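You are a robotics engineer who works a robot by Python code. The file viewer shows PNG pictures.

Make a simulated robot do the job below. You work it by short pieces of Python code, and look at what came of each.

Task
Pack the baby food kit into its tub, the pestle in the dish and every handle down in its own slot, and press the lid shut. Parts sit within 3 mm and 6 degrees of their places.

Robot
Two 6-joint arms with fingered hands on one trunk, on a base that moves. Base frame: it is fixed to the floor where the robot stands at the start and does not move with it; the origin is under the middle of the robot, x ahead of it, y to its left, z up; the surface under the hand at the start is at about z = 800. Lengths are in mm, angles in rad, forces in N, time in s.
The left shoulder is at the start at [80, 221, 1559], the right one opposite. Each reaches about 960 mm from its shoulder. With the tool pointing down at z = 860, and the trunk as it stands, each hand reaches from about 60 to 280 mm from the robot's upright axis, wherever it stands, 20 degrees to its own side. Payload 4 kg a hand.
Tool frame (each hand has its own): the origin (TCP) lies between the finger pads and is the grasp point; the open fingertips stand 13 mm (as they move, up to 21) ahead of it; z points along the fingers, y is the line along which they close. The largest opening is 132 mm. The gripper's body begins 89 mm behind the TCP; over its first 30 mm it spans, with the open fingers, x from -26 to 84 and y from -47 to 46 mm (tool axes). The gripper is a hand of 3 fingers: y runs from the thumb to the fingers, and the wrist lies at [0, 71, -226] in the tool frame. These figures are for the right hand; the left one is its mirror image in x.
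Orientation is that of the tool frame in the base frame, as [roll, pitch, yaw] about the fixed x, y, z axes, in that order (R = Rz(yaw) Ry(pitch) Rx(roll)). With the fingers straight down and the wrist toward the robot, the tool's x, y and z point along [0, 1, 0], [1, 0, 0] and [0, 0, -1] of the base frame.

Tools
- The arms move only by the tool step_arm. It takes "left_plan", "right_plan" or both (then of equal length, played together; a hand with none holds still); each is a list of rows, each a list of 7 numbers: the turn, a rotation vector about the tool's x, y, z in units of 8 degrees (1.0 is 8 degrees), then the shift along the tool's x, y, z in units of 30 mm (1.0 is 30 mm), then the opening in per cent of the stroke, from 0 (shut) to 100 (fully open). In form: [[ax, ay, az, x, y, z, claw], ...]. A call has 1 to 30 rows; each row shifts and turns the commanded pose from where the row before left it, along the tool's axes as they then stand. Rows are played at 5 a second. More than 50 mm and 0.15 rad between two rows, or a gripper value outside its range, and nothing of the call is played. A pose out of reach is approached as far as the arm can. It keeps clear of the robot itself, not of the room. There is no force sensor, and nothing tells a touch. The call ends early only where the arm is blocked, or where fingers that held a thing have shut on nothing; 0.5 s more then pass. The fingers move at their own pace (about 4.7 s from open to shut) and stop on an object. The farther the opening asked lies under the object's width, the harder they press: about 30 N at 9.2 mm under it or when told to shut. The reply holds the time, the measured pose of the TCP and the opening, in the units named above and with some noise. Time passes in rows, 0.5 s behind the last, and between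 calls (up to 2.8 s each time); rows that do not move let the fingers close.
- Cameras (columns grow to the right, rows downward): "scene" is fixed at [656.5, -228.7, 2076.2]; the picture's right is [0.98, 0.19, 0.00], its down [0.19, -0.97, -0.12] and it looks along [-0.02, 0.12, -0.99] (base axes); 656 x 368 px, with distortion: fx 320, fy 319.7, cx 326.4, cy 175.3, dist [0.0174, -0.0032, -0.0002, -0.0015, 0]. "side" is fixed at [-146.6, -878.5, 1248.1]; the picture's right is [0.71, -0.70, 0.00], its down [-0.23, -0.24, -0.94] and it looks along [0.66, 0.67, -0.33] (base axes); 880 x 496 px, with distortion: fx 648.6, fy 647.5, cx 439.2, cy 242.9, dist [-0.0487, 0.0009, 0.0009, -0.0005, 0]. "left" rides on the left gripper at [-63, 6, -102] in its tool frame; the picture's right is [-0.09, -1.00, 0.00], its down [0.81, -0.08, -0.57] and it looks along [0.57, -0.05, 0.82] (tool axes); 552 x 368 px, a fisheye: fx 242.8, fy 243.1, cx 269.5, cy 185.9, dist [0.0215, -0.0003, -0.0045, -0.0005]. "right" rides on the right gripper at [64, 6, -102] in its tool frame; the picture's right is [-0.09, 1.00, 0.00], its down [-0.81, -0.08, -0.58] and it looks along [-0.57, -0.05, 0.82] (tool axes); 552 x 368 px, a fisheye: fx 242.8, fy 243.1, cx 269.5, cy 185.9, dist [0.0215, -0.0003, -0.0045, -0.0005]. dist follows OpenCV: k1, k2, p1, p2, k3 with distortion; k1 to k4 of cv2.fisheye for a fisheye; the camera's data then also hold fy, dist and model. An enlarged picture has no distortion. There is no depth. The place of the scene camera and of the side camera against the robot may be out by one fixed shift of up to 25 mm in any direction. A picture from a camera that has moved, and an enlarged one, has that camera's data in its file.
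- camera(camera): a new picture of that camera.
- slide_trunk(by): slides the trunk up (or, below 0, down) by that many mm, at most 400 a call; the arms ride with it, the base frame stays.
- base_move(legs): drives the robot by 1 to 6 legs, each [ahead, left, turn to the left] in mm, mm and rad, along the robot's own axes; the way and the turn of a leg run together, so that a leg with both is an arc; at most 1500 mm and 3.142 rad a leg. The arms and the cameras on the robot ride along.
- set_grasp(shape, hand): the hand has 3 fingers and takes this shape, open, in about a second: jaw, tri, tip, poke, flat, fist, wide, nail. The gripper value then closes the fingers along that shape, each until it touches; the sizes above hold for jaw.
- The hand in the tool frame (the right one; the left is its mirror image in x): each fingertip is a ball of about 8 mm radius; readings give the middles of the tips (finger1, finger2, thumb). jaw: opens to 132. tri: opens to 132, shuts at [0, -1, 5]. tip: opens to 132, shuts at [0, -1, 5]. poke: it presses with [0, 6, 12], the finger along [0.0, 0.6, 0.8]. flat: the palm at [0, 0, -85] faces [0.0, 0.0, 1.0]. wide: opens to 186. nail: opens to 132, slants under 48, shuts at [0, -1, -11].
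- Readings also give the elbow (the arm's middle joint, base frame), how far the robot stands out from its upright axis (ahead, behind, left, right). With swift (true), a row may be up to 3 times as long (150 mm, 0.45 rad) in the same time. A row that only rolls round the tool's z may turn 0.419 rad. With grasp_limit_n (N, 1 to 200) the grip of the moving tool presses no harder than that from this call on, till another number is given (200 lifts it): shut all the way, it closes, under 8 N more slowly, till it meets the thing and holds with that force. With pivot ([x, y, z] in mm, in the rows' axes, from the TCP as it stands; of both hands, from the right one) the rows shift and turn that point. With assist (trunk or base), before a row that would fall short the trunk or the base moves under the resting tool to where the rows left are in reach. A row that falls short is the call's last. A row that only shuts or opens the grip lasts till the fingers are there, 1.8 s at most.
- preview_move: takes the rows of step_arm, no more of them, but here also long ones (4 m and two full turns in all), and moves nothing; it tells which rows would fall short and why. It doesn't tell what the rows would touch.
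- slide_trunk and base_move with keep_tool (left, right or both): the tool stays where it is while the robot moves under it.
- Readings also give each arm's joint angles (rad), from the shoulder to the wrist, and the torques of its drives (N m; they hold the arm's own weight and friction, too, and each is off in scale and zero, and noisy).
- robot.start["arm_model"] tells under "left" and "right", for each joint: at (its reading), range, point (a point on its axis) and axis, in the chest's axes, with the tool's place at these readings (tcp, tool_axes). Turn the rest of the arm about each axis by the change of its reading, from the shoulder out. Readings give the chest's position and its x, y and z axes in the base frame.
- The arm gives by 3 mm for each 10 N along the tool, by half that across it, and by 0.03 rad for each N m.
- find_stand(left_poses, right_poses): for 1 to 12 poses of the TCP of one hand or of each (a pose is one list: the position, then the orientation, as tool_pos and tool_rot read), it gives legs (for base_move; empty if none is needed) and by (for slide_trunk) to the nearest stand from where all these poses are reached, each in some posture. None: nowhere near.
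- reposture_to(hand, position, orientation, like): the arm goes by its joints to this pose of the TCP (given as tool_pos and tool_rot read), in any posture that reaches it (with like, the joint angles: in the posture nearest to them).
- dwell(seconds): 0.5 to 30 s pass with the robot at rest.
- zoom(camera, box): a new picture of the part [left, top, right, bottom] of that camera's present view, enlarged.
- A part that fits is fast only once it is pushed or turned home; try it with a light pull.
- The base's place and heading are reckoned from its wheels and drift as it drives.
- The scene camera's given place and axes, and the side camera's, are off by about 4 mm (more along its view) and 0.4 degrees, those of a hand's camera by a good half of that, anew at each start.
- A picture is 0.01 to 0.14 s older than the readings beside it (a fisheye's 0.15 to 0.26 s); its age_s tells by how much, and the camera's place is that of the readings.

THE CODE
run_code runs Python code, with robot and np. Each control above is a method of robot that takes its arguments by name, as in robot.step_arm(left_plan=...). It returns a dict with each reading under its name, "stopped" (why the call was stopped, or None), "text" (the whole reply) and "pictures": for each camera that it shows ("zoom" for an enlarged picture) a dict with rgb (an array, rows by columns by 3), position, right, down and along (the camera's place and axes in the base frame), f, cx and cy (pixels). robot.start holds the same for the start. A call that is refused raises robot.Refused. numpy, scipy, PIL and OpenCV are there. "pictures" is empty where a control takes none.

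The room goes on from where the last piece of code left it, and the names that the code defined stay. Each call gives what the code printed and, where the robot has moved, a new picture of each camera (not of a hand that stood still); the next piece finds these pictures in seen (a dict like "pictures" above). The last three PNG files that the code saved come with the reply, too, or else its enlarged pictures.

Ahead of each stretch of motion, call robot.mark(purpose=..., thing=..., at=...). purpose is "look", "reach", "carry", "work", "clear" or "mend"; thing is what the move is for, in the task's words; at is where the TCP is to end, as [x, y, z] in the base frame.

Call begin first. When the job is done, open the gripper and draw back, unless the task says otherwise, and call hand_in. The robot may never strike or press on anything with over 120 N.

Request:
begin()

```text
The code runs in /workdir/runs/start0.
time_s: 0.0
left_tool_pos: [600.0, 219.3, 942.6]
left_tool_rot: [-3.139, -0.002, 1.571]
left_gripper_width: 131.8
left_shape: jaw
left_fingertips: [[-12.0, 74.5, 5.6], [12.6, 73.5, 5.4], [-0.2, -74.7, 4.3]]
left_joint angles: [0.0, 0.679, 0.0, 0.646, 0.0, -2.021, 0.0]
left_joint torques: [-0.53, 20.32, -0.51, 5.81, 0.11, -0.43, 0.11]
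left_elbow: [344.8, 219.6, 1291.7]
right_tool_pos: [416.2, -654.5, 941.4]
right_tool_rot: [3.141, 0.0, 1.572]
right_gripper_width: 132.4
right_shape: jaw
right_fingertips: [[12.4, 74.7, 4.8], [-12.4, 74.2, 5.5], [-0.2, -75.2, 4.1]]
right_joint angles: [0.82, 0.707, 0.0, 0.59, -0.501, -1.785, -0.805]
right_joint torques: [-0.09, 19.43, 2.0, 5.21, -0.17, -0.09, 0.18]
right_elbow: [265.6, -420.2, 1299.0]
trunk travel left (down, up): [-811.0, 29.0]
robot x, y, heading: [0.8, -1.5, -0.002]
stands out: [726.0, 290.0, 291.0, 710.0]
chest position: [5.4, -2.2, 1558.5]
chest axes: [[1.0, 0.0, -0.0031], [0.0, 1.0, 0.0012], [0.0031, -0.0012, 1.0]]
at 0 s; pictures: scene, right, left, side
```

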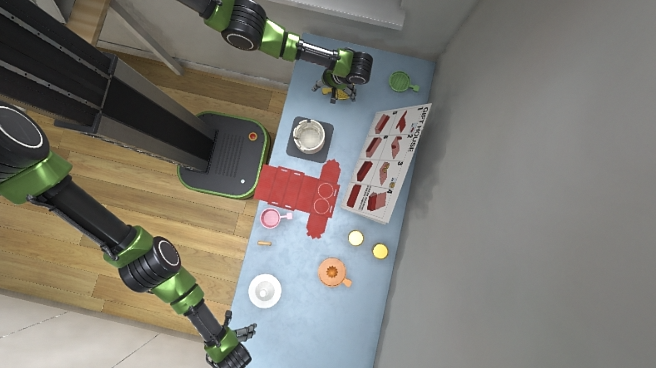

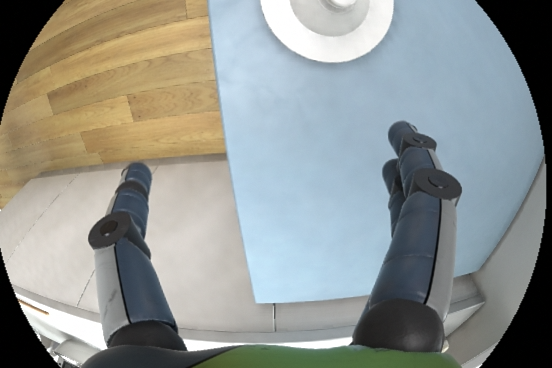

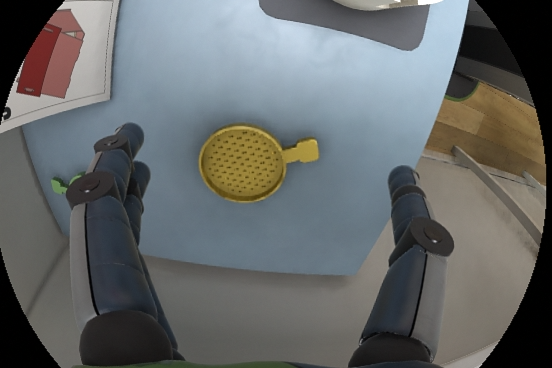

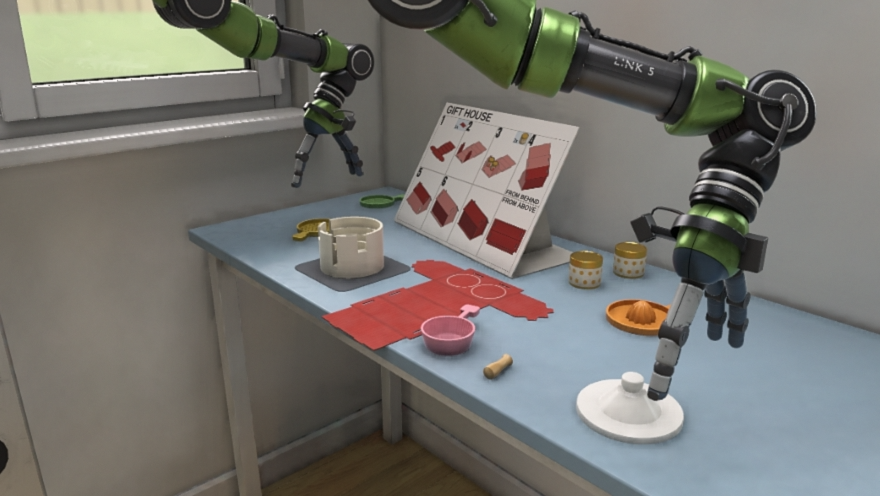

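```python
from PIL import Image
import cv2, json
print({k:(v if k not in('pictures',) else list(v.keys())) for k,v in robot.start.items()})
def zm(cam,box,name):
    r=robot.zoom(camera=cam,box=box)
    p=r['pictures']['zoom']
    Image.fromarray(p['rgb']).save(name+'.png')
    return p
Z={}
Z['tub_s']=zm('scene',[280,108,340,164],'tub_s')
Z['tub_d']=zm('side',[285,195,425,295],'tub_d')
Z['all_s']=zm('scene',[240,30,440,190],'all_s')
print({k:(v if k!='rgb' else v.shape) for k,v in Z['tub_s'].items()})
```

```text
{'stopped': None, 'text': 'time_s: 0.0\nleft_tool_pos: [600.0, 219.3, 942.6]\nleft_tool_rot: [-3.139, -0.002, 1.571]\nleft_gripper_width: 131.8\nleft_shape: jaw\nleft_fingertips: [[-12.0, 74.5, 5.6], [12.6, 73.5, 5.4], [-0.2, -74.7, 4.3]]\nleft_joint angles: [0.0, 0.679, 0.0, 0.646, 0.0, -2.021, 0.0]\nleft_joint torques: [-0.53, 20.32, -0.51, 5.81, 0.11, -0.43, 0.11]\nleft_elbow: [344.8, 219.6, 1291.7]\nright_tool_pos: [416.2, -654.5, 941.4]\nright_tool_rot: [3.141, 0.0, 1.572]\nright_gripper_width: 132.4\nright_shape: jaw\nright_fingertips: [[12.4, 74.7, 4.8], [-12.4, 74.2, 5.5], [-0.2, -75.2, 4.1]]\nright_joint angles: [0.82, 0.707, 0.0, 0.59, -0.501, -1.785, -0.805]\nright_joint torques: [-0.09, 19.43, 2.0, 5.21, -0.17, -0.09, 0.18]\nright_elbow: [265.6, -420.2, 1299.0]\ntrunk travel left (down, up): [-811.0, 29.0]\nrobot x, y, heading: [0.8, -1.5, -0.002]\nstands out: [726.0, 290.0, 291.0, 710.0]\nchest position: [5.4, -2.2, 1558.5]\nchest axes: [[1.0, 0.0, -0.0031], [0.0, 1.0, 0.0012], [0.0031, -0.0012, 1.0]]', 'time_s': 0.0, 'left_tool_pos': [600.0, 219.3, 942.6], 'left_tool_rot': [-3.139, -0.002, 1.571], 'left_gripper_width': 131.8, 'left_shape': 'jaw', 'left_fingertips': [[-12.0, 74.5, 5.6], [12.6, 73.5, 5.4], [-0.2, -74.7, 4.3]], 'left_joint angles':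 [0.0, 0.679, 0.0, 0.646, 0.0, -2.021, 0.0], 'left_joint torques': [-0.53, 20.32, -0.51, 5.81, 0.11, -0.43, 0.11], 'left_elbow': [344.8, 219.6, 1291.7], 'right_tool_pos': [416.2, -654.5, 941.4], 'right_tool_rot': [3.141, 0.0, 1.572], 'right_gripper_width': 132.4, 'right_shape': 'jaw', 'right_fingertips': [[12.4, 74.7, 4.8], [-12.4, 74.2, 5.5], [-0.2, -75.2, 4.1]], 'right_joint angles': [0.82, 0.707, 0.0, 0.59, -0.501, -1.785, -0.805], 'right_joint torques': [-0.09, 19.43, 2.0, 5.21, -0.17, -0.09, 0.18], 'right_elbow': [265.6, -420.2, 1299.0], 'trunk travel left (down, up)': [-811.0, 29.0], 'robot x, y, heading': [0.8, -1.5, -0.002], 'stands out': [726.0, 290.0, 291.0, 710.0], 'chest position': [5.4, -2.2, 1558.5], 'chest axes': [[1.0, 0.0, -0.0031], [0.0, 1.0, 0.0012], [0.0031, -0.0012, 1.0]], 'pictures': ['scene', 'right', 'left', 'side'], 'arm_model': {'left': {'at': [0.00017, 0.67893, 0.0, 0.64542, -0.00052, -2.02074, -0.0007], 'range': [[-1.8675, 1.8675], [-1.15192, 2.16421], [0.0, 0.0], [0.03491, 2.56563], [-2.86234, 2.86234], [-2.00713, 2.00713], [-3.00197, 3.00197]], 'point': [[74.9, 222.9, 103.7], [75.2, 222.7, 0.1], [146.1, 222.7, -87.2], [341.0, 222.5, -267.1], [438.1, 222.4, -330.3], [663.8, 222.4, -386.3], [619.1, 222.4, -440.1]], 'axis': [[-0.0031, 0.0012, 1.0], [0.0002, -1.0, 0.0012], [0.0, 0.0, 0.0], [0.0002, -1.0, 0.0012], [-0.9706, 0.0001, 0.2409], [0.0001, -1.0, 0.0006], [0.639, 0.0006, 0.7692]], 'slides': [False, False, False, False, False, False, False], 'tcp': [594.3, 222.2, -612.2], 'tool_axes': [[0.0004, 1.0, -0.0011], [1.0, -0.0004, 0.005], [0.005, -0.0011, -1.0]]}, 'right': {'at': [0.821, 0.70686, 0.0, 0.5901, -0.50091, -1.78565, -0.80547], 'range': [[-1.8675, 1.8675], [-1.15192, 2.16421], [0.0, 0.0], [0.03491, 2.56563], [-2.86234, 2.86234], [-2.00713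, 2.00713], [-3.00197, 3.00197]], 'point': [[74.9, -218.8, 104.3], [75.2, -218.9, 0.6], [125.2, -272.5, -84.7], [261.6, -418.6, -259.0], [326.6, -488.2, -324.9], [479.4, -652.2, -387.1], [434.7, -652.2, -441.0]], 'axis': [[0.0031, -0.0012, -1.0], [-0.7318, -0.6815, -0.0014], [0.0, 0.0, 0.0], [-0.7318, -0.6815, -0.0014], [0.657, -0.7049, -0.2675], [-0.5548, -0.6923, 0.4615], [-0.6388, -0.001, -0.7694]], 'slides': [False, False, False, False, False, False, False], 'tcp': [409.9, -652.4, -613.1], 'tool_axes': [[0.0, 1.0, -0.0012], [1.0, 0.0, 0.0052], [0.0052, -0.0012, -1.0]]}}}
{'position': array([ 656.5, -228.7, 2076.2]), 'right': array([0.981 , 0.1939, 0.    ]), 'down': array([ 0.1925, -0.9741, -0.1185]), 'along': array([-0.023 ,  0.1162, -0.993 ]), 'f': 2131.2, 'cx': 437.1, 'cy': 448.1, 'age_s': 0.041, 'rgb': (373, 656, 3)}
at 0 s; pictures: tub_s.png, tub_d.png, all_s.png
```

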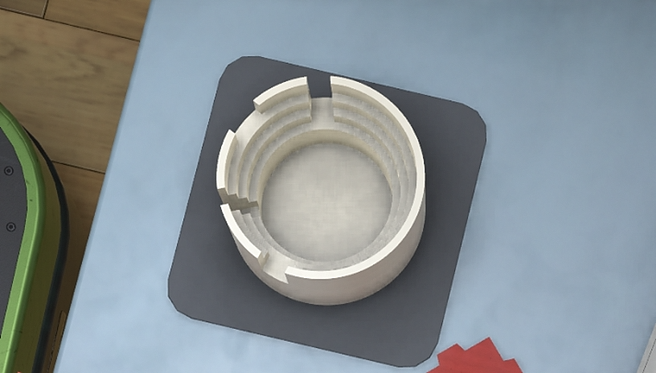

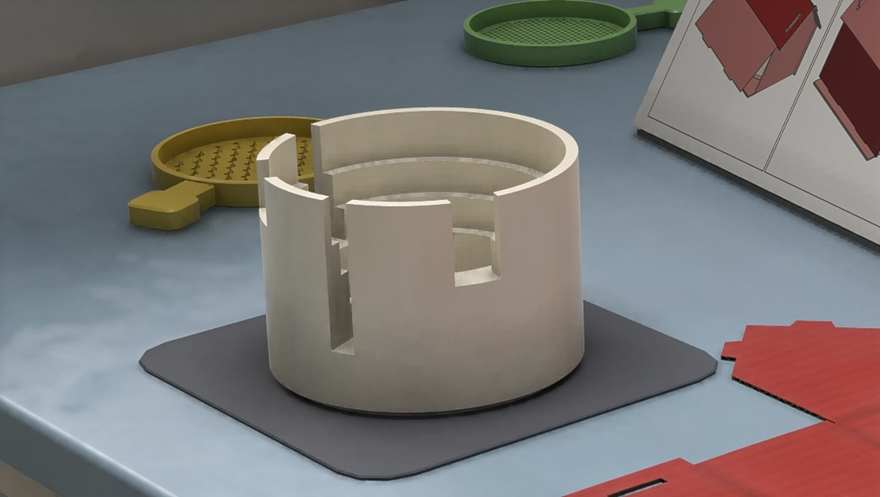

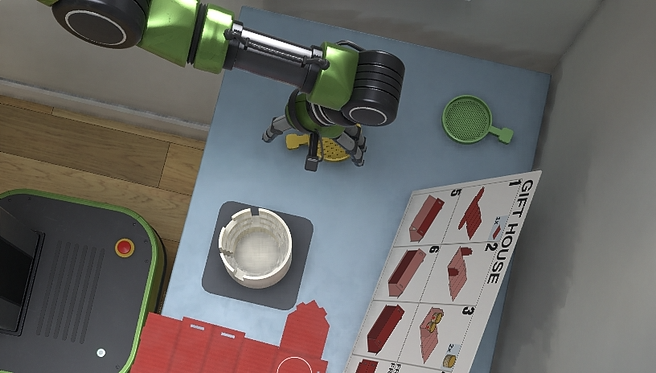

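```python
Z['dish_s']=zm('scene',[250,200,310,256],'dish_s')
Z['dish_d']=zm('side',[400,295,540,390],'dish_d')
Z['jui_s']=zm('scene',[305,245,365,300],'jui_s')
```

```text
at 0 s; pictures: dish_s.png, dish_d.png, jui_s.png
```

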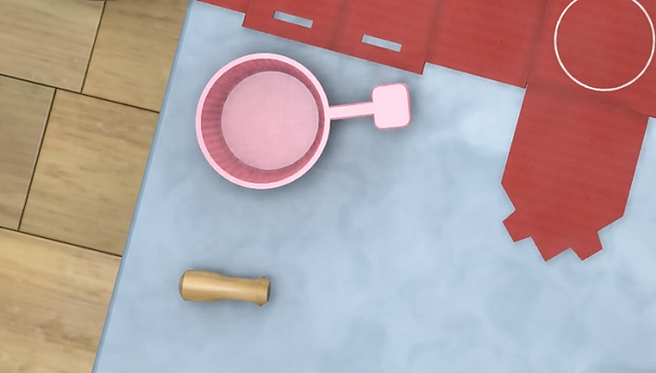

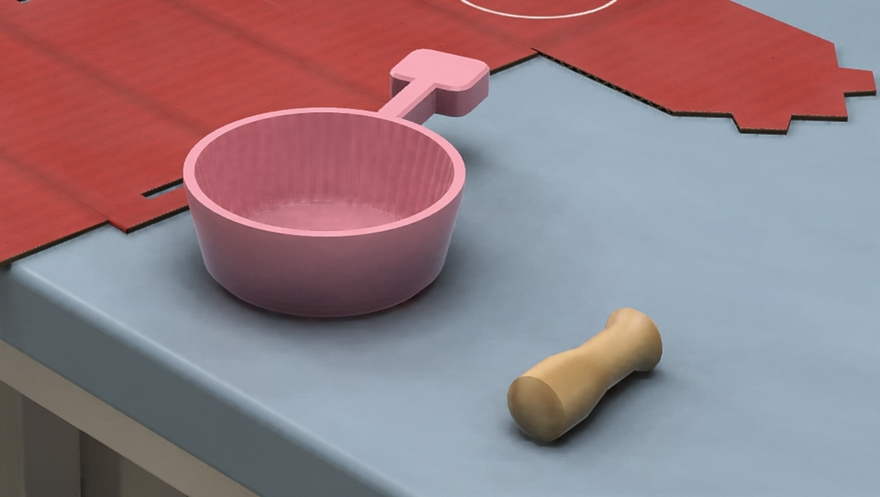

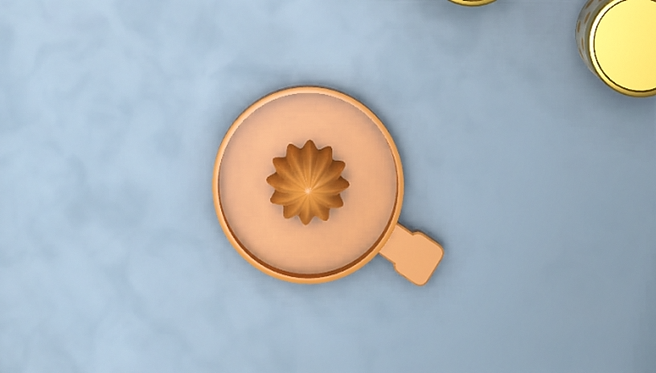

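```python
Z['jui_d']=zm('side',[585,280,705,350],'jui_d')
Z['lid_d']=zm('side',[560,360,700,450],'lid_d')
Z['lid_s']=zm('scene',[235,263,295,319],'lid_s')
```

```text
at 0 s; pictures: jui_d.png, lid_d.png, lid_s.png
```

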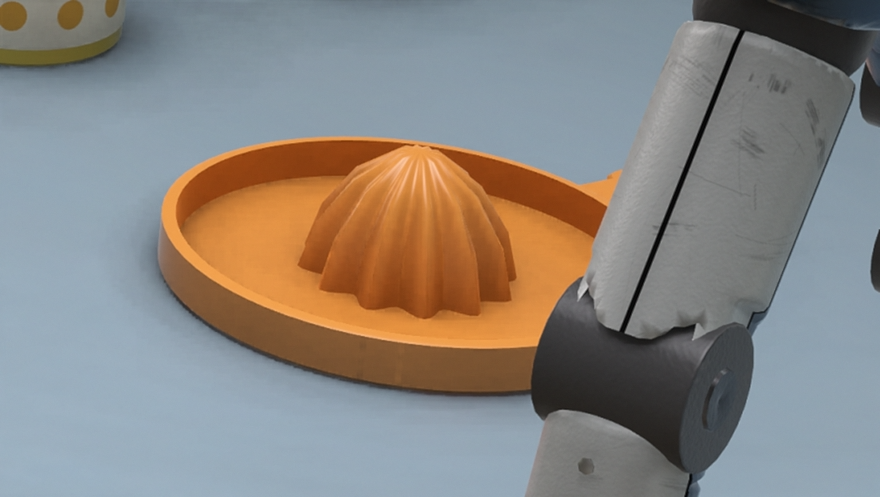

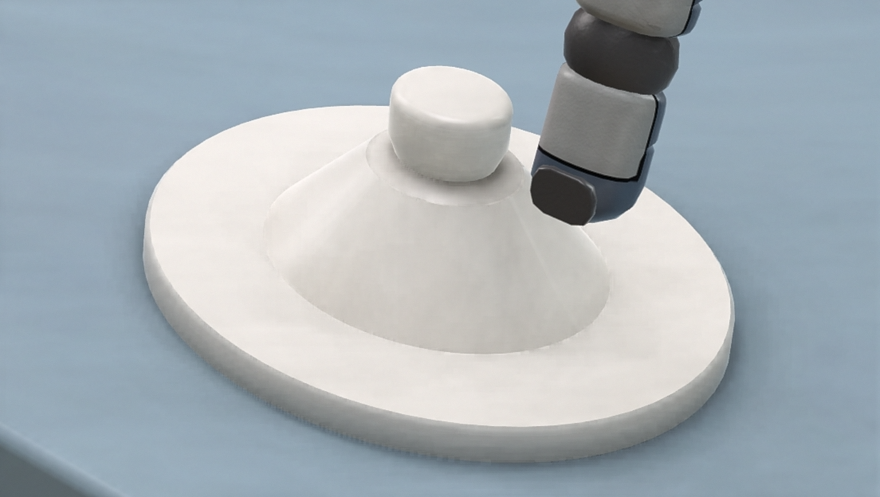

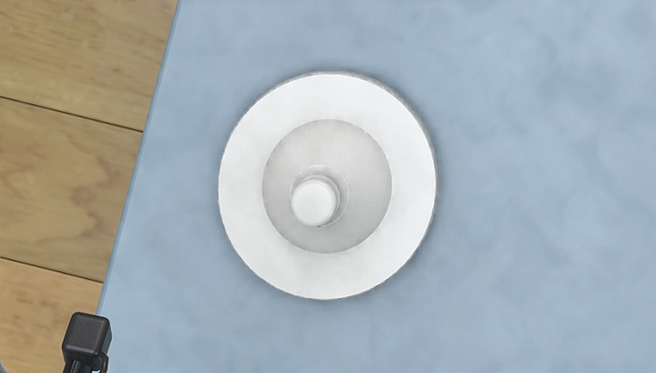

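```python
Z['sv_s']=zm('scene',[372,55,432,110],'sv_s')
Z['sv_d']=zm('side',[285,175,425,255],'sv_d')
Z['gr_l']=zm('left',[180,105,340,215],'gr_l')
```

```text
at 0 s; pictures: sv_s.png, sv_d.png, gr_l.png
```

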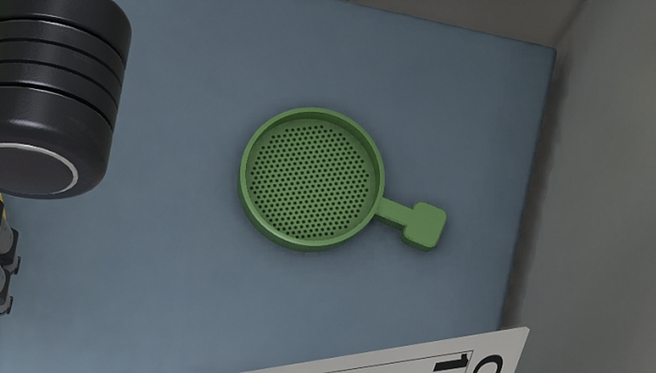

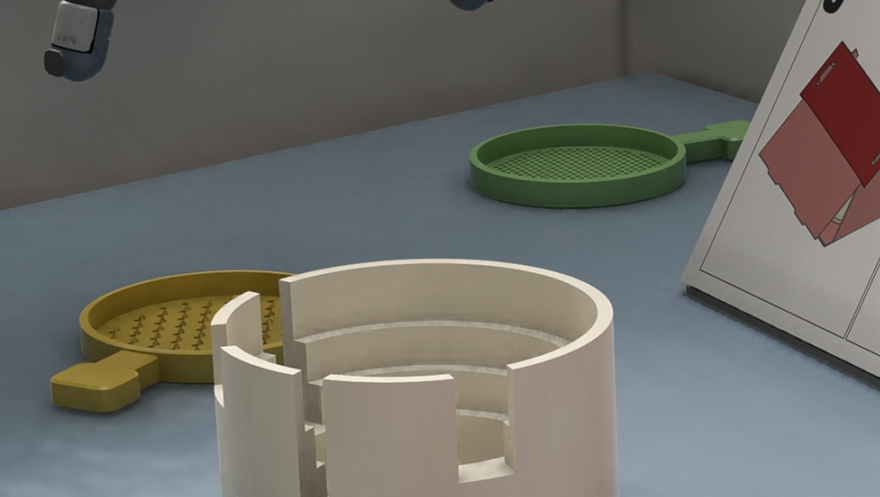

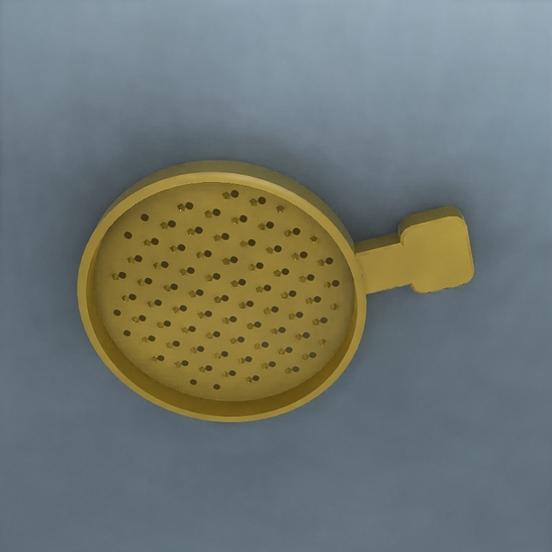

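```python
from scipy.spatial.transform import Rotation as Rot
from scipy.optimize import least_squares, minimize
from scipy import ndimage as ndi
S0=robot.start['pictures']
for k,p in S0.items(): print(k,{a:(b if a!='rgb' else b.shape) for a,b in p.items()})
print({a:(b if a!='rgb' else b.shape) for a,b in Z['gr_l'].items()})
def axes(p):
    M=np.array([p['right'],p['down'],p['along']],float)
    U,_,Vt=np.linalg.svd(M); return U@Vt
def proj(p,X):
    X=np.atleast_2d(np.array(X,float))
    c=(X-np.array(p['position']))@axes(p).T
    fx=p['f']; fy=p.get('fy',fx)
    if 'dist' in p and p['dist'] is not None:
        K=np.array([[fx,0,p['cx']],[0,fy,p['cy']],[0,0,1.]])
        if len(p['dist'])==4:
            uv,_=cv2.fisheye.projectPoints(c.reshape(-1,1,3),np.zeros(3),np.zeros(3),K,np.array(p['dist'],float))
        else:
            uv,_=cv2.projectPoints(c.reshape(-1,1,3),np.zeros(3),np.zeros(3),K,np.array(p['dist'],float))
        return uv.reshape(-1,2)
    return np.c_[p['cx']+fx*c[:,0]/c[:,2],p['cy']+fy*c[:,1]/c[:,2]]
def ray(p,uv):
    uv=np.atleast_2d(np.array(uv,float))
    fx=p['f']; fy=p.get('fy',fx)
    if 'dist' in p and p['dist'] is not None:
        K=np.array([[fx,0,p['cx']],[0,fy,p['cy']],[0,0,1.]])
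        if len(p['dist'])==4: n=cv2.fisheye.undistortPoints(uv.reshape(-1,1,2),K,np.array(p['dist'],float)).reshape(-1,2)
        else: n=cv2.undistortPoints(uv.reshape(-1,1,2),K,np.array(p['dist'],float)).reshape(-1,2)
    else: n=np.c_[(uv[:,0]-p['cx'])/fx,(uv[:,1]-p['cy'])/fy]
    d=np.c_[n,np.ones(len(n))]@axes(p)
    return d/np.linalg.norm(d,axis=1)[:,None]
def onz(p,uv,z):
    d=ray(p,uv); o=np.array(p['position'],float)
    return o+d*((z-o[2])/d[:,2])[:,None]
def tri(*obs):
    A=np.zeros((3,3));b=np.zeros(3);L=[]
    for p,uv in obs:
        d=ray(p,uv)[0];o=np.array(p['position'],float);M=np.eye(3)-np.outer(d,d);A+=M;b+=M@o;L.append((M,o))
    X=np.linalg.solve(A,b); return X,[round(float(np.linalg.norm(M@(X-o))),2) for M,o in L]
np.set_printoptions(precision=2,suppress=True,linewidth=160)
print('juicer tip',tri((Z['jui_s'],(308,190)),(Z['jui_d'],(421,147))))
print('lid knob',tri((Z['lid_s'],(314,202)),(Z['lid_d'],(451,94))))
print('dish tab',tri((Z['dish_s'],(392,105)),(Z['dish_d'],(440,68))))
print('dish c',tri((Z['dish_s'],(263,121)),(Z['dish_d'],(324,171))))
print('tub corner',tri((Z['tub_s'],(330,76)),(Z['tub_d'],(312,123))))
print('tub corner',tri((Z['tub_s'],(286,274)),(Z['tub_d'],(501,196))))
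print('sieve c',tri((Z['sv_s'],(312,177)),(Z['sv_d'],(577,153))))
print('grater tab',tri((Z['all_s'],(293,141)),(Z['sv_d'],(96,377))),tri((Z['gr_l'],(440,254)),(Z['sv_d'],(96,377))))
print(onz(Z['gr_l'],[(440,254),(222,296)],810))
```

```text
scene {'position': array([ 656.5, -228.7, 2076.2]), 'right': array([0.981 , 0.1939, 0.    ]), 'down': array([ 0.1925, -0.9741, -0.1185]), 'along': array([-0.023 ,  0.1162, -0.993 ]), 'f': 320.0, 'cx': 326.4, 'cy': 175.3, 'fy': 319.7, 'dist': array([ 0.0174, -0.0032, -0.0002, -0.0015,  0.    ]), 'model': 'radial', 'age_s': 0.041, 'rgb': (368, 656, 3)}
right {'position': array([ 421.6, -591.9, 1044.3]), 'right': array([ 0.9957, -0.0929, -0.002 ]), 'down': array([-0.0749, -0.8148,  0.5749]), 'along': array([-0.055 , -0.5722, -0.8182]), 'f': 242.8, 'cx': 269.5, 'cy': 185.9, 'fy': 243.1, 'dist': array([ 0.0215, -0.0003, -0.0045, -0.0005]), 'model': 'fisheye', 'age_s': 0.234, 'rgb': (368, 552, 3)}
left {'position': array([ 605.7,  158.1, 1043.9]), 'right': array([-0.9957, -0.0928,  0.0016]), 'down': array([-0.0749,  0.814 ,  0.576 ]), 'along': array([-0.0548,  0.5734, -0.8174]), 'f': 242.8, 'cx': 269.5, 'cy': 185.9, 'fy': 243.1, 'dist': array([ 0.0215, -0.0003, -0.0045, -0.0005]), 'model': 'fisheye', 'age_s': 0.213, 'rgb': (368, 552, 3)}
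side {'position': array([-146.6, -878.5, 1248.1]), 'right': array([ 0.7115, -0.7027,  0.    ]), 'down': array([-0.2339, -0.2368, -0.943 ]), 'along': array([ 0.6627,  0.6709, -0.3328]), 'f': 648.6, 'cx': 439.2, 'cy': 242.9, 'fy': 647.5, 'dist': array([-0.0487,  0.0009,  0.0009, -0.0005,  0.    ]), 'model': 'radial', 'age_s': 0.021, 'rgb': (496, 880, 3)}
{'position': array([ 605.7,  158.1, 1043.9]), 'right': array([-0.9957, -0.0928,  0.0016]), 'down': array([-0.0749,  0.814 ,  0.576 ]), 'along': array([-0.0548,  0.5734, -0.8174]), 'f': 777.9, 'cx': 311.0, 'cy': 367.4, 'age_s': 0.213, 'rgb': (552, 552, 3)}
juicer tip (array([ 722.41, -446.35,  828.22]), [2.59, 2.59])
lid knob (array([ 483.98, -563.84,  844.04]), [1.71, 1.71])
dish tab (array([ 520.2 , -267.12,  823.36]), [2.7, 2.7])
dish c (array([ 448.4 , -290.43,  823.7 ]), [2.42, 2.42])
tub corner (array([529.09, 108.95, 880.32]), [3.67, 3.67])
tub corner (array([527.2 ,  -9.4 , 879.46]), [3.29, 3.29])
sieve c (array([850.96, 360.61, 806.98]), [3.65, 3.65])
grater tab (array([556.41, 261.82, 804.83]), [3.54, 3.54]) (array([556.36, 268.11, 805.68]), [7.6, 7.6])
[[551.46 272.14 810.  ]
 [623.44 294.95 810.  ]]
at 0 s; pictures: none, as the robot has not moved
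```

```python
Z['lid_r']=zm('right',[250,0,410,110],'lid_r')
Z['mat_l']=zm('left',[240,0,480,110],'mat_l')
Z['wall_d']=zm('side',[150,40,600,300],'wall_d')
```

```text
at 0 s; pictures: lid_r.png, mat_l.png, wall_d.png
```

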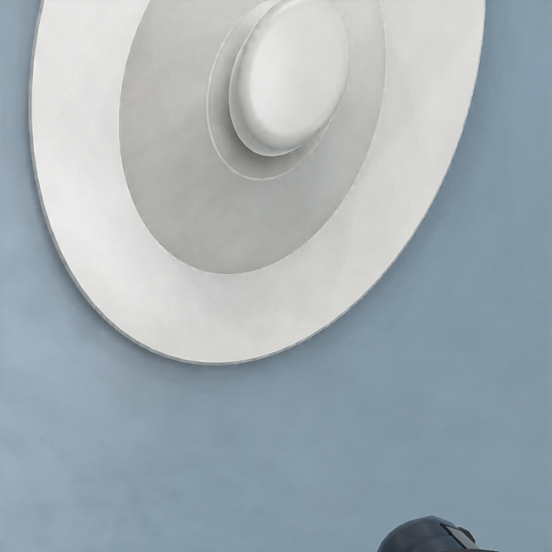

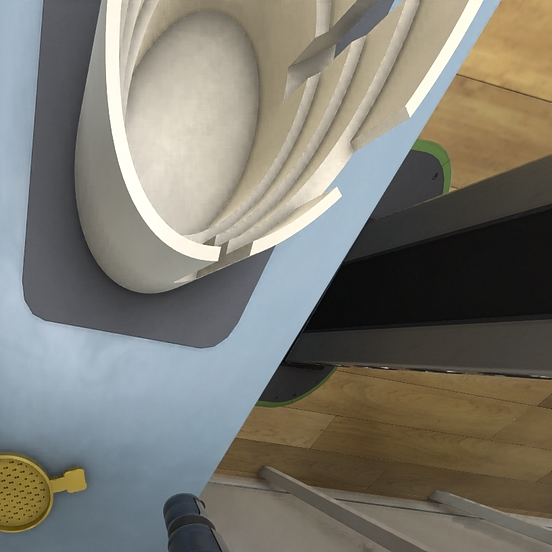

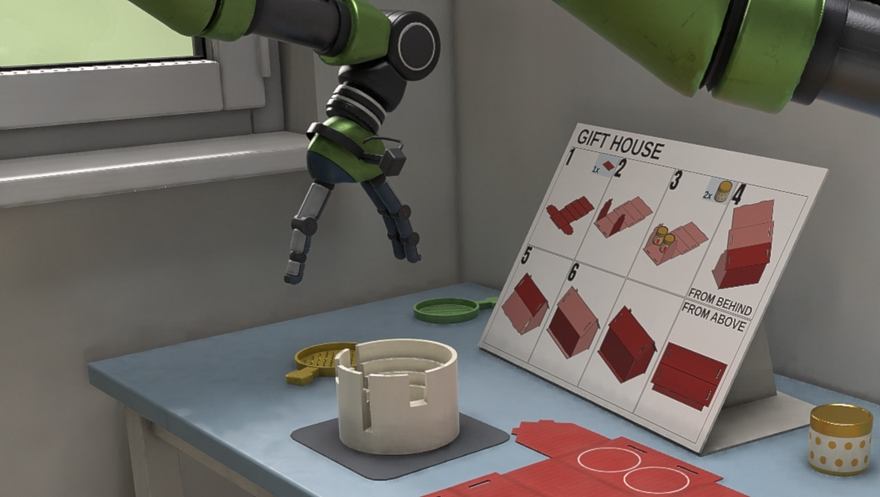

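```python
Z['rh_d']=zm('side',[600,250,800,410],'rh_d')
Z['lh_d']=zm('side',[270,90,390,195],'lh_d')
Z['lh_s']=zm('scene',[300,55,380,110],'lh_s')
```

```text
at 0 s; pictures: rh_d.png, lh_d.png, lh_s.png
```

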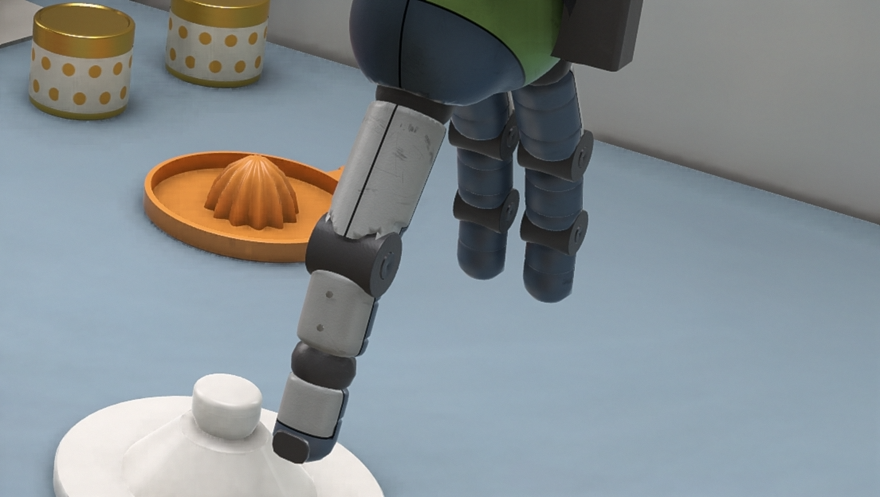

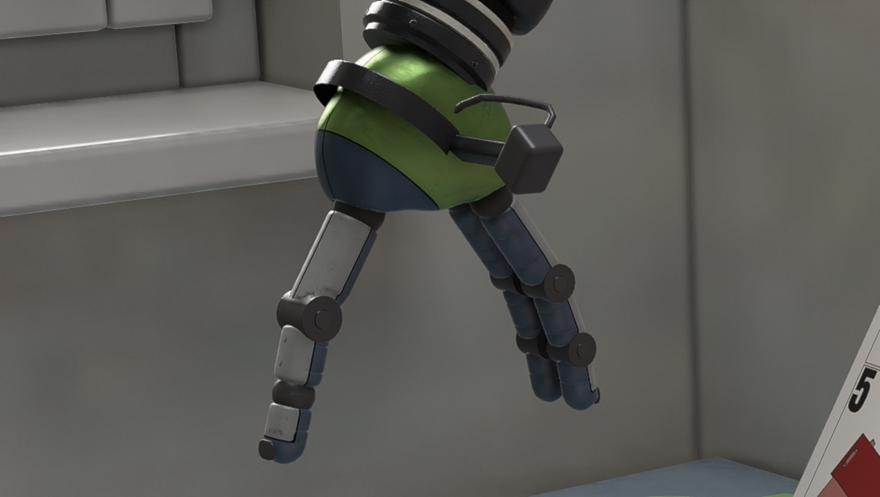

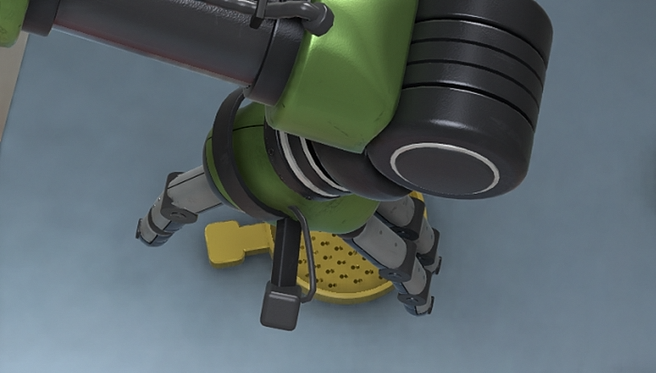

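```python
def circ3(c,r,z,a0=0,a1=360,n=120):
    a=np.radians(np.linspace(a0,a1,n)); return np.c_[c[0]+r*np.cos(a),c[1]+r*np.sin(a),np.full(n,z)]
def fitc(P):
    P=np.array(P)[:,:2]
    A=np.c_[2*P,np.ones(len(P))]; s=np.linalg.lstsq(A,(P**2).sum(1),rcond=None)[0]
    x0=[s[0],s[1],np.sqrt(s[2]+s[0]**2+s[1]**2)]
    r=least_squares(lambda x:np.linalg.norm(P-x[:2],axis=1)-x[2],x0,loss='cauchy',f_scale=0.15)
    return r.x,r.fun
def edges(p,uv,search=3,thr=3,sign=0):
    im=ndi.gaussian_filter(p['rgb'].astype(float),(0.6,0.6,0)); H,W=im.shape[:2]
    t=np.gradient(uv,axis=0); t/=np.linalg.norm(t,axis=1)[:,None]+1e-9; n=np.c_[t[:,1],-t[:,0]]
    s=np.arange(-search-1,search+1.01,0.25); out=[]
    for q,nn,tt in zip(uv,n,t):
        if not(search+3<q[0]<W-search-4 and search+3<q[1]<H-search-4): continue
        prof=0
        for k in(-1,0,1):
            pts=q+s[:,None]*nn+k*tt
            prof=prof+np.stack([ndi.map_coordinates(im[...,c],[pts[:,1],pts[:,0]],order=1) for c in range(3)],1)/3
        d=(prof[4:]-prof[:-4]); ss=s[2:-2]
        g=np.linalg.norm(d,axis=1) if sign==0 else sign*d.sum(1)/1.73
        i=np.argmax(g)
        if g[i]<thr or i<2 or i>len(g)-3: continue
        w=np.clip(g[i-2:i+3]-0.7*g[i],0,None)
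        out.append(q+nn*(ss[i-2:i+3]@w/w.sum()))
    return np.array(out)
def rim(p,pts,z,arcs=((0,360),),search=3,sign=0,x=None):
    if x is None: x,_=fitc(onz(p,pts,z))
    for sr in(search,2,1.5):
        E=[edges(p,proj(p,circ3(x[:2],x[2],z,a0,a1,max(8,int((a1-a0)/2)))),sr,sign=sign) for a0,a1 in arcs]
        E=np.vstack([e for e in E if len(e)])
        x,res=fitc(onz(p,E,z))
    ok=np.abs(res)<max(0.25,2.5*np.median(np.abs(res)))
    return x,E[ok],float(np.std(res[ok]))
def show(p,name,curves=(),pts=(),sc=2,crop=None):
    im=p['rgb']; x0=y0=0
    if crop: x0,y0,x1,y1=crop; im=im[y0:y1,x0:x1]
    im=cv2.resize(np.ascontiguousarray(im),None,fx=sc,fy=sc,interpolation=cv2.INTER_CUBIC)
    cols=[(255,0,0),(0,0,255),(0,160,0),(255,0,255),(0,200,200),(0,0,0)]
    f=lambda uv:np.round(((np.clip(np.array(uv,float),-5000,5000)-[x0,y0]+0.5)*sc-0.5)*16).astype(np.int32)
    for i,c in enumerate(curves): cv2.polylines(im,[f(proj(p,c))],False,cols[i%6],1,cv2.LINE_AA,4)
    for i,P in enumerate(pts):
        for q in f(np.atleast_2d(P)): cv2.circle(im,(int(q[0]),int(q[1])),20,cols[i%6],-1,cv2.LINE_AA,4)
    if name: Image.fromarray(im).save(name+'.png')
    return im
def mosaic(ims,name,nc=2):
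    h=max(i.shape[0] for i in ims); w=max(i.shape[1] for i in ims); nr=-(-len(ims)//nc)
    M=np.zeros((h*nr,w*nc,3),np.uint8)
    for k,i in enumerate(ims): M[k//nc*h:k//nc*h+i.shape[0],k%nc*w:k%nc*w+i.shape[1]]=i
    Image.fromarray(M).save(name+'.png')
CO=[]  # (circle name, picture key, edge points)
spec=[('tub_o','tub_s',[(425,175),(321,279),(217,180),(332,76),(400,108),(395,250)],880),
('tub_o','tub_d',[(579,150),(420,107),(257,158),(400,207),(530,191),(312,122)],880),
('tub_o','mat_l',[(106,30),(112,140),(150,228),(215,261),(300,232),(340,197),(420,102),(475,12)],888),
('dish_o','dish_s',[(196,121),(263,53),(263,189),(329,135)],824),
('dish_o','dish_d',[(183,172),(324,107),(465,172),(324,236)],824),
('jui_o','jui_s',[(212,185),(308,86),(404,185),(308,283)],806),
('jui_o','jui_d',[(161,215),(330,137),(520,166),(450,349),(240,301)],806),
('sv_o','sv_s',[(239,177),(312,107),(385,177),(312,247)],807),
('sv_o','sv_d',[(469,155),(577,124),(686,153),(577,183)],807),
('gr_o','gr_l',[(78,290),(215,172),(367,300),(235,421),(120,378),(320,221)],810),
('gr_o','sv_d',[(80,322),(130,285),(230,270),(150,353),(205,355)],805),
('lid_i','lid_s',[(262,186),(327,119),(392,186),(327,253)],803),
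('lid_i','lid_d',[(266,240),(340,320),(480,353),(590,322),(610,280)],803),
('lid_i','lid_r',[(120,130),(150,235),(230,273),(330,213),(385,60),(145,15)],806),
('lid_o','lid_s',[(218,186),(327,74),(436,186),(327,299)],803),
('lid_o','lid_d',[(150,215),(240,345),(520,427),(700,370),(728,300),(330,106),(200,143)],803),
('lid_o','lid_r',[(33,120),(80,280),(210,361),(380,274),(470,90)],806)]
ims=[]
for nm,k,pts,z in spec:
    x,E,sd=rim(Z[k],pts,z); CO.append((nm,k,E)); print(nm,k,x,len(E),round(sd,2))
    ims.append(cv2.resize(show(Z[k],None,pts=[E],sc=1),None,fx=440/Z[k]['rgb'].shape[1],fy=440/Z[k]['rgb'].shape[1],interpolation=cv2.INTER_AREA)[:340])
mosaic(ims[:9],'m1',3);mosaic(ims[9:],'m2',3)
```

```text
tub_o tub_s [532.5   52.49  59.78] 155 0.07
tub_o tub_d [536.03  45.83  59.53] 149 0.12
tub_o mat_l [532.46  59.61  59.55] 70 0.04
dish_o dish_s [ 446.37 -288.3    39.15] 177 0.05
dish_o dish_d [ 450.15 -291.99   38.91] 175 0.06
jui_o jui_s [ 721.47 -445.01   54.22] 171 0.08
jui_o jui_d [ 723.95 -447.43   53.16] 105 0.24
sv_o sv_s [848.26 364.02  44.08] 173 0.07
sv_o sv_d [851.95 356.36  43.46] 141 0.3
gr_o gr_l [623.14 300.51  50.18] 174 0.07
gr_o sv_d [628.95 288.57  48.51] 96 0.25
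lid_i lid_s [ 482.41 -563.17   37.39] 180 0.05
lid_i lid_d [ 486.08 -564.95   37.22] 117 0.07
lid_i lid_r [ 479.87 -557.17   37.82] 125 0.03
lid_o lid_s [ 482.39 -563.15   62.53] 178 0.07
lid_o lid_d [ 486.04 -564.96   62.13] 144 0.06
lid_o lid_r [ 479.95 -557.03   63.3 ] 107 0.07
at 0 s; pictures: m1.png, m2.png
```

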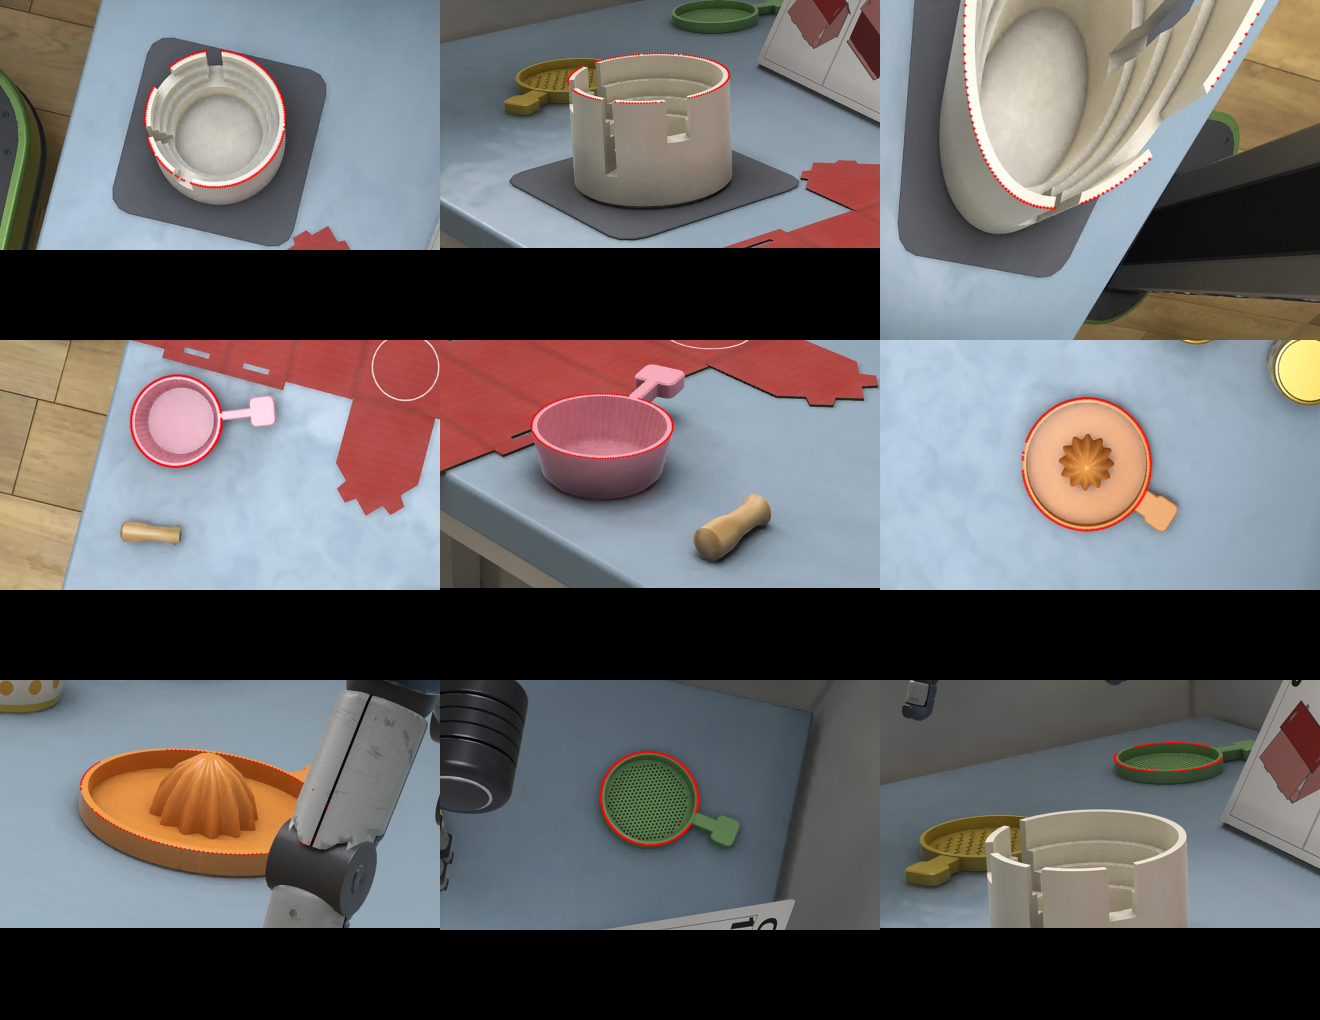

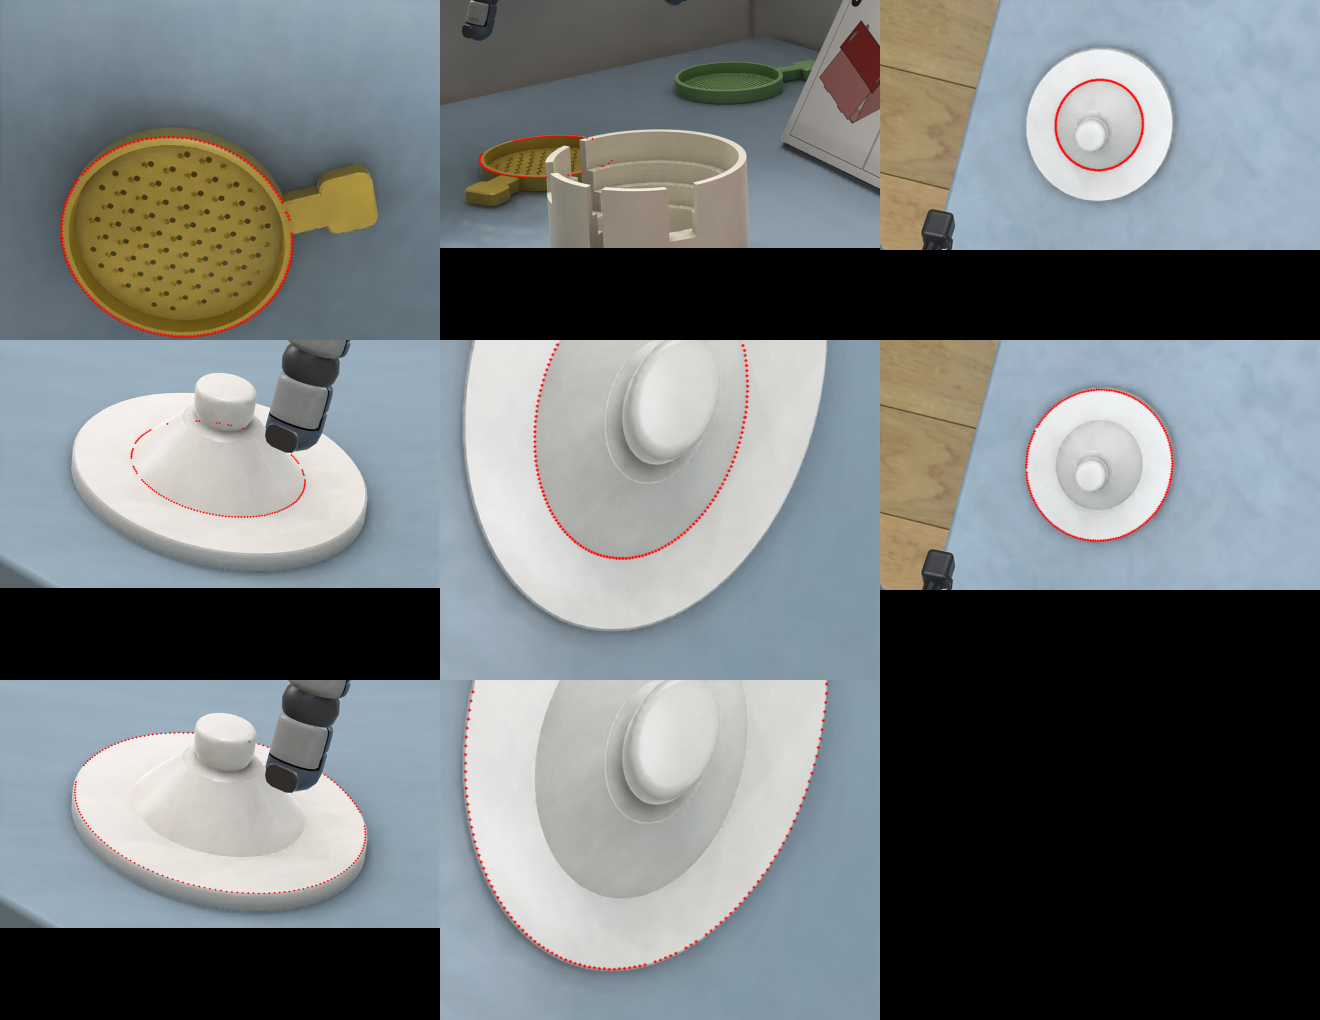

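```python
def pose(r,h): return np.array(r[h+'_tool_pos'],float),Rot.from_euler('xyz',r[h+'_tool_rot']).as_matrix()
r=robot.zoom(camera='left',box=[80,100,180,200]); print(r['text']); print(r.keys())
r=robot.camera(camera='left'); print(r['text'])
def tipsW(r,h):
    p,R=pose(r,h); return np.array(r[h+'_fingertips'])@R.T+p
def zat(cam,X,w,name=None,base=None):
    b=base if base is not None else (S0[cam] if cam in('scene','side') else robot.camera(camera=cam)['pictures'][cam])
    H,W=b['rgb'].shape[:2]
    u,v=proj(b,X)[0]; h=w if cam in('left','right') else w*H/W
    h=min(h,H-1)
    u=np.clip(u,w/2,W-w/2); v=np.clip(v,h/2,H-h/2)
    p=robot.zoom(camera=cam,box=[int(round(u-w/2)),int(round(v-h/2)),int(round(u+w/2)),int(round(v+h/2))])['pictures']['zoom']
    p['cam']=cam
    if name: Z[name]=p
    return p
def ballc(p,X,r=8):
    d=np.array(X)-p['position']; L=np.linalg.norm(d); d/=L; a=np.cross(d,[0,0,1.]); a/=np.linalg.norm(a); b=np.cross(d,a)
    t=np.linspace(0,2*np.pi,90); rr=r*np.sqrt(1-r*r/L/L)
    return X-d*r*r/L+rr*(np.outer(np.cos(t),a)+np.outer(np.sin(t),b))
ims=[]
for h in('left','right'):
    T=tipsW(robot.start,h)
    for nm,X in(('f',T[:2].mean(0)),('t',T[2])):
        p=zat(h,X,100,h+nm); ims.append(show(p,None,[ballc(p,t) for t in T],sc=1))
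mosaic(ims,'m1')
ims=[]
for h in('left','right'):
    T=tipsW(robot.start,h)
    p=zat('side',T.mean(0),147,h+'_tips_d'); ims.append(show(p,None,[ballc(p,t) for t in T],sc=1))
mosaic(ims,'m2',1)
```

```text
3.54 times; it has an f, cx and cy of its own
dict_keys(['stopped', 'text', '3.54 times; it has an f, cx and cy of its own', 'pictures'])
taken
at 0 s; pictures: m1.png, m2.png
```

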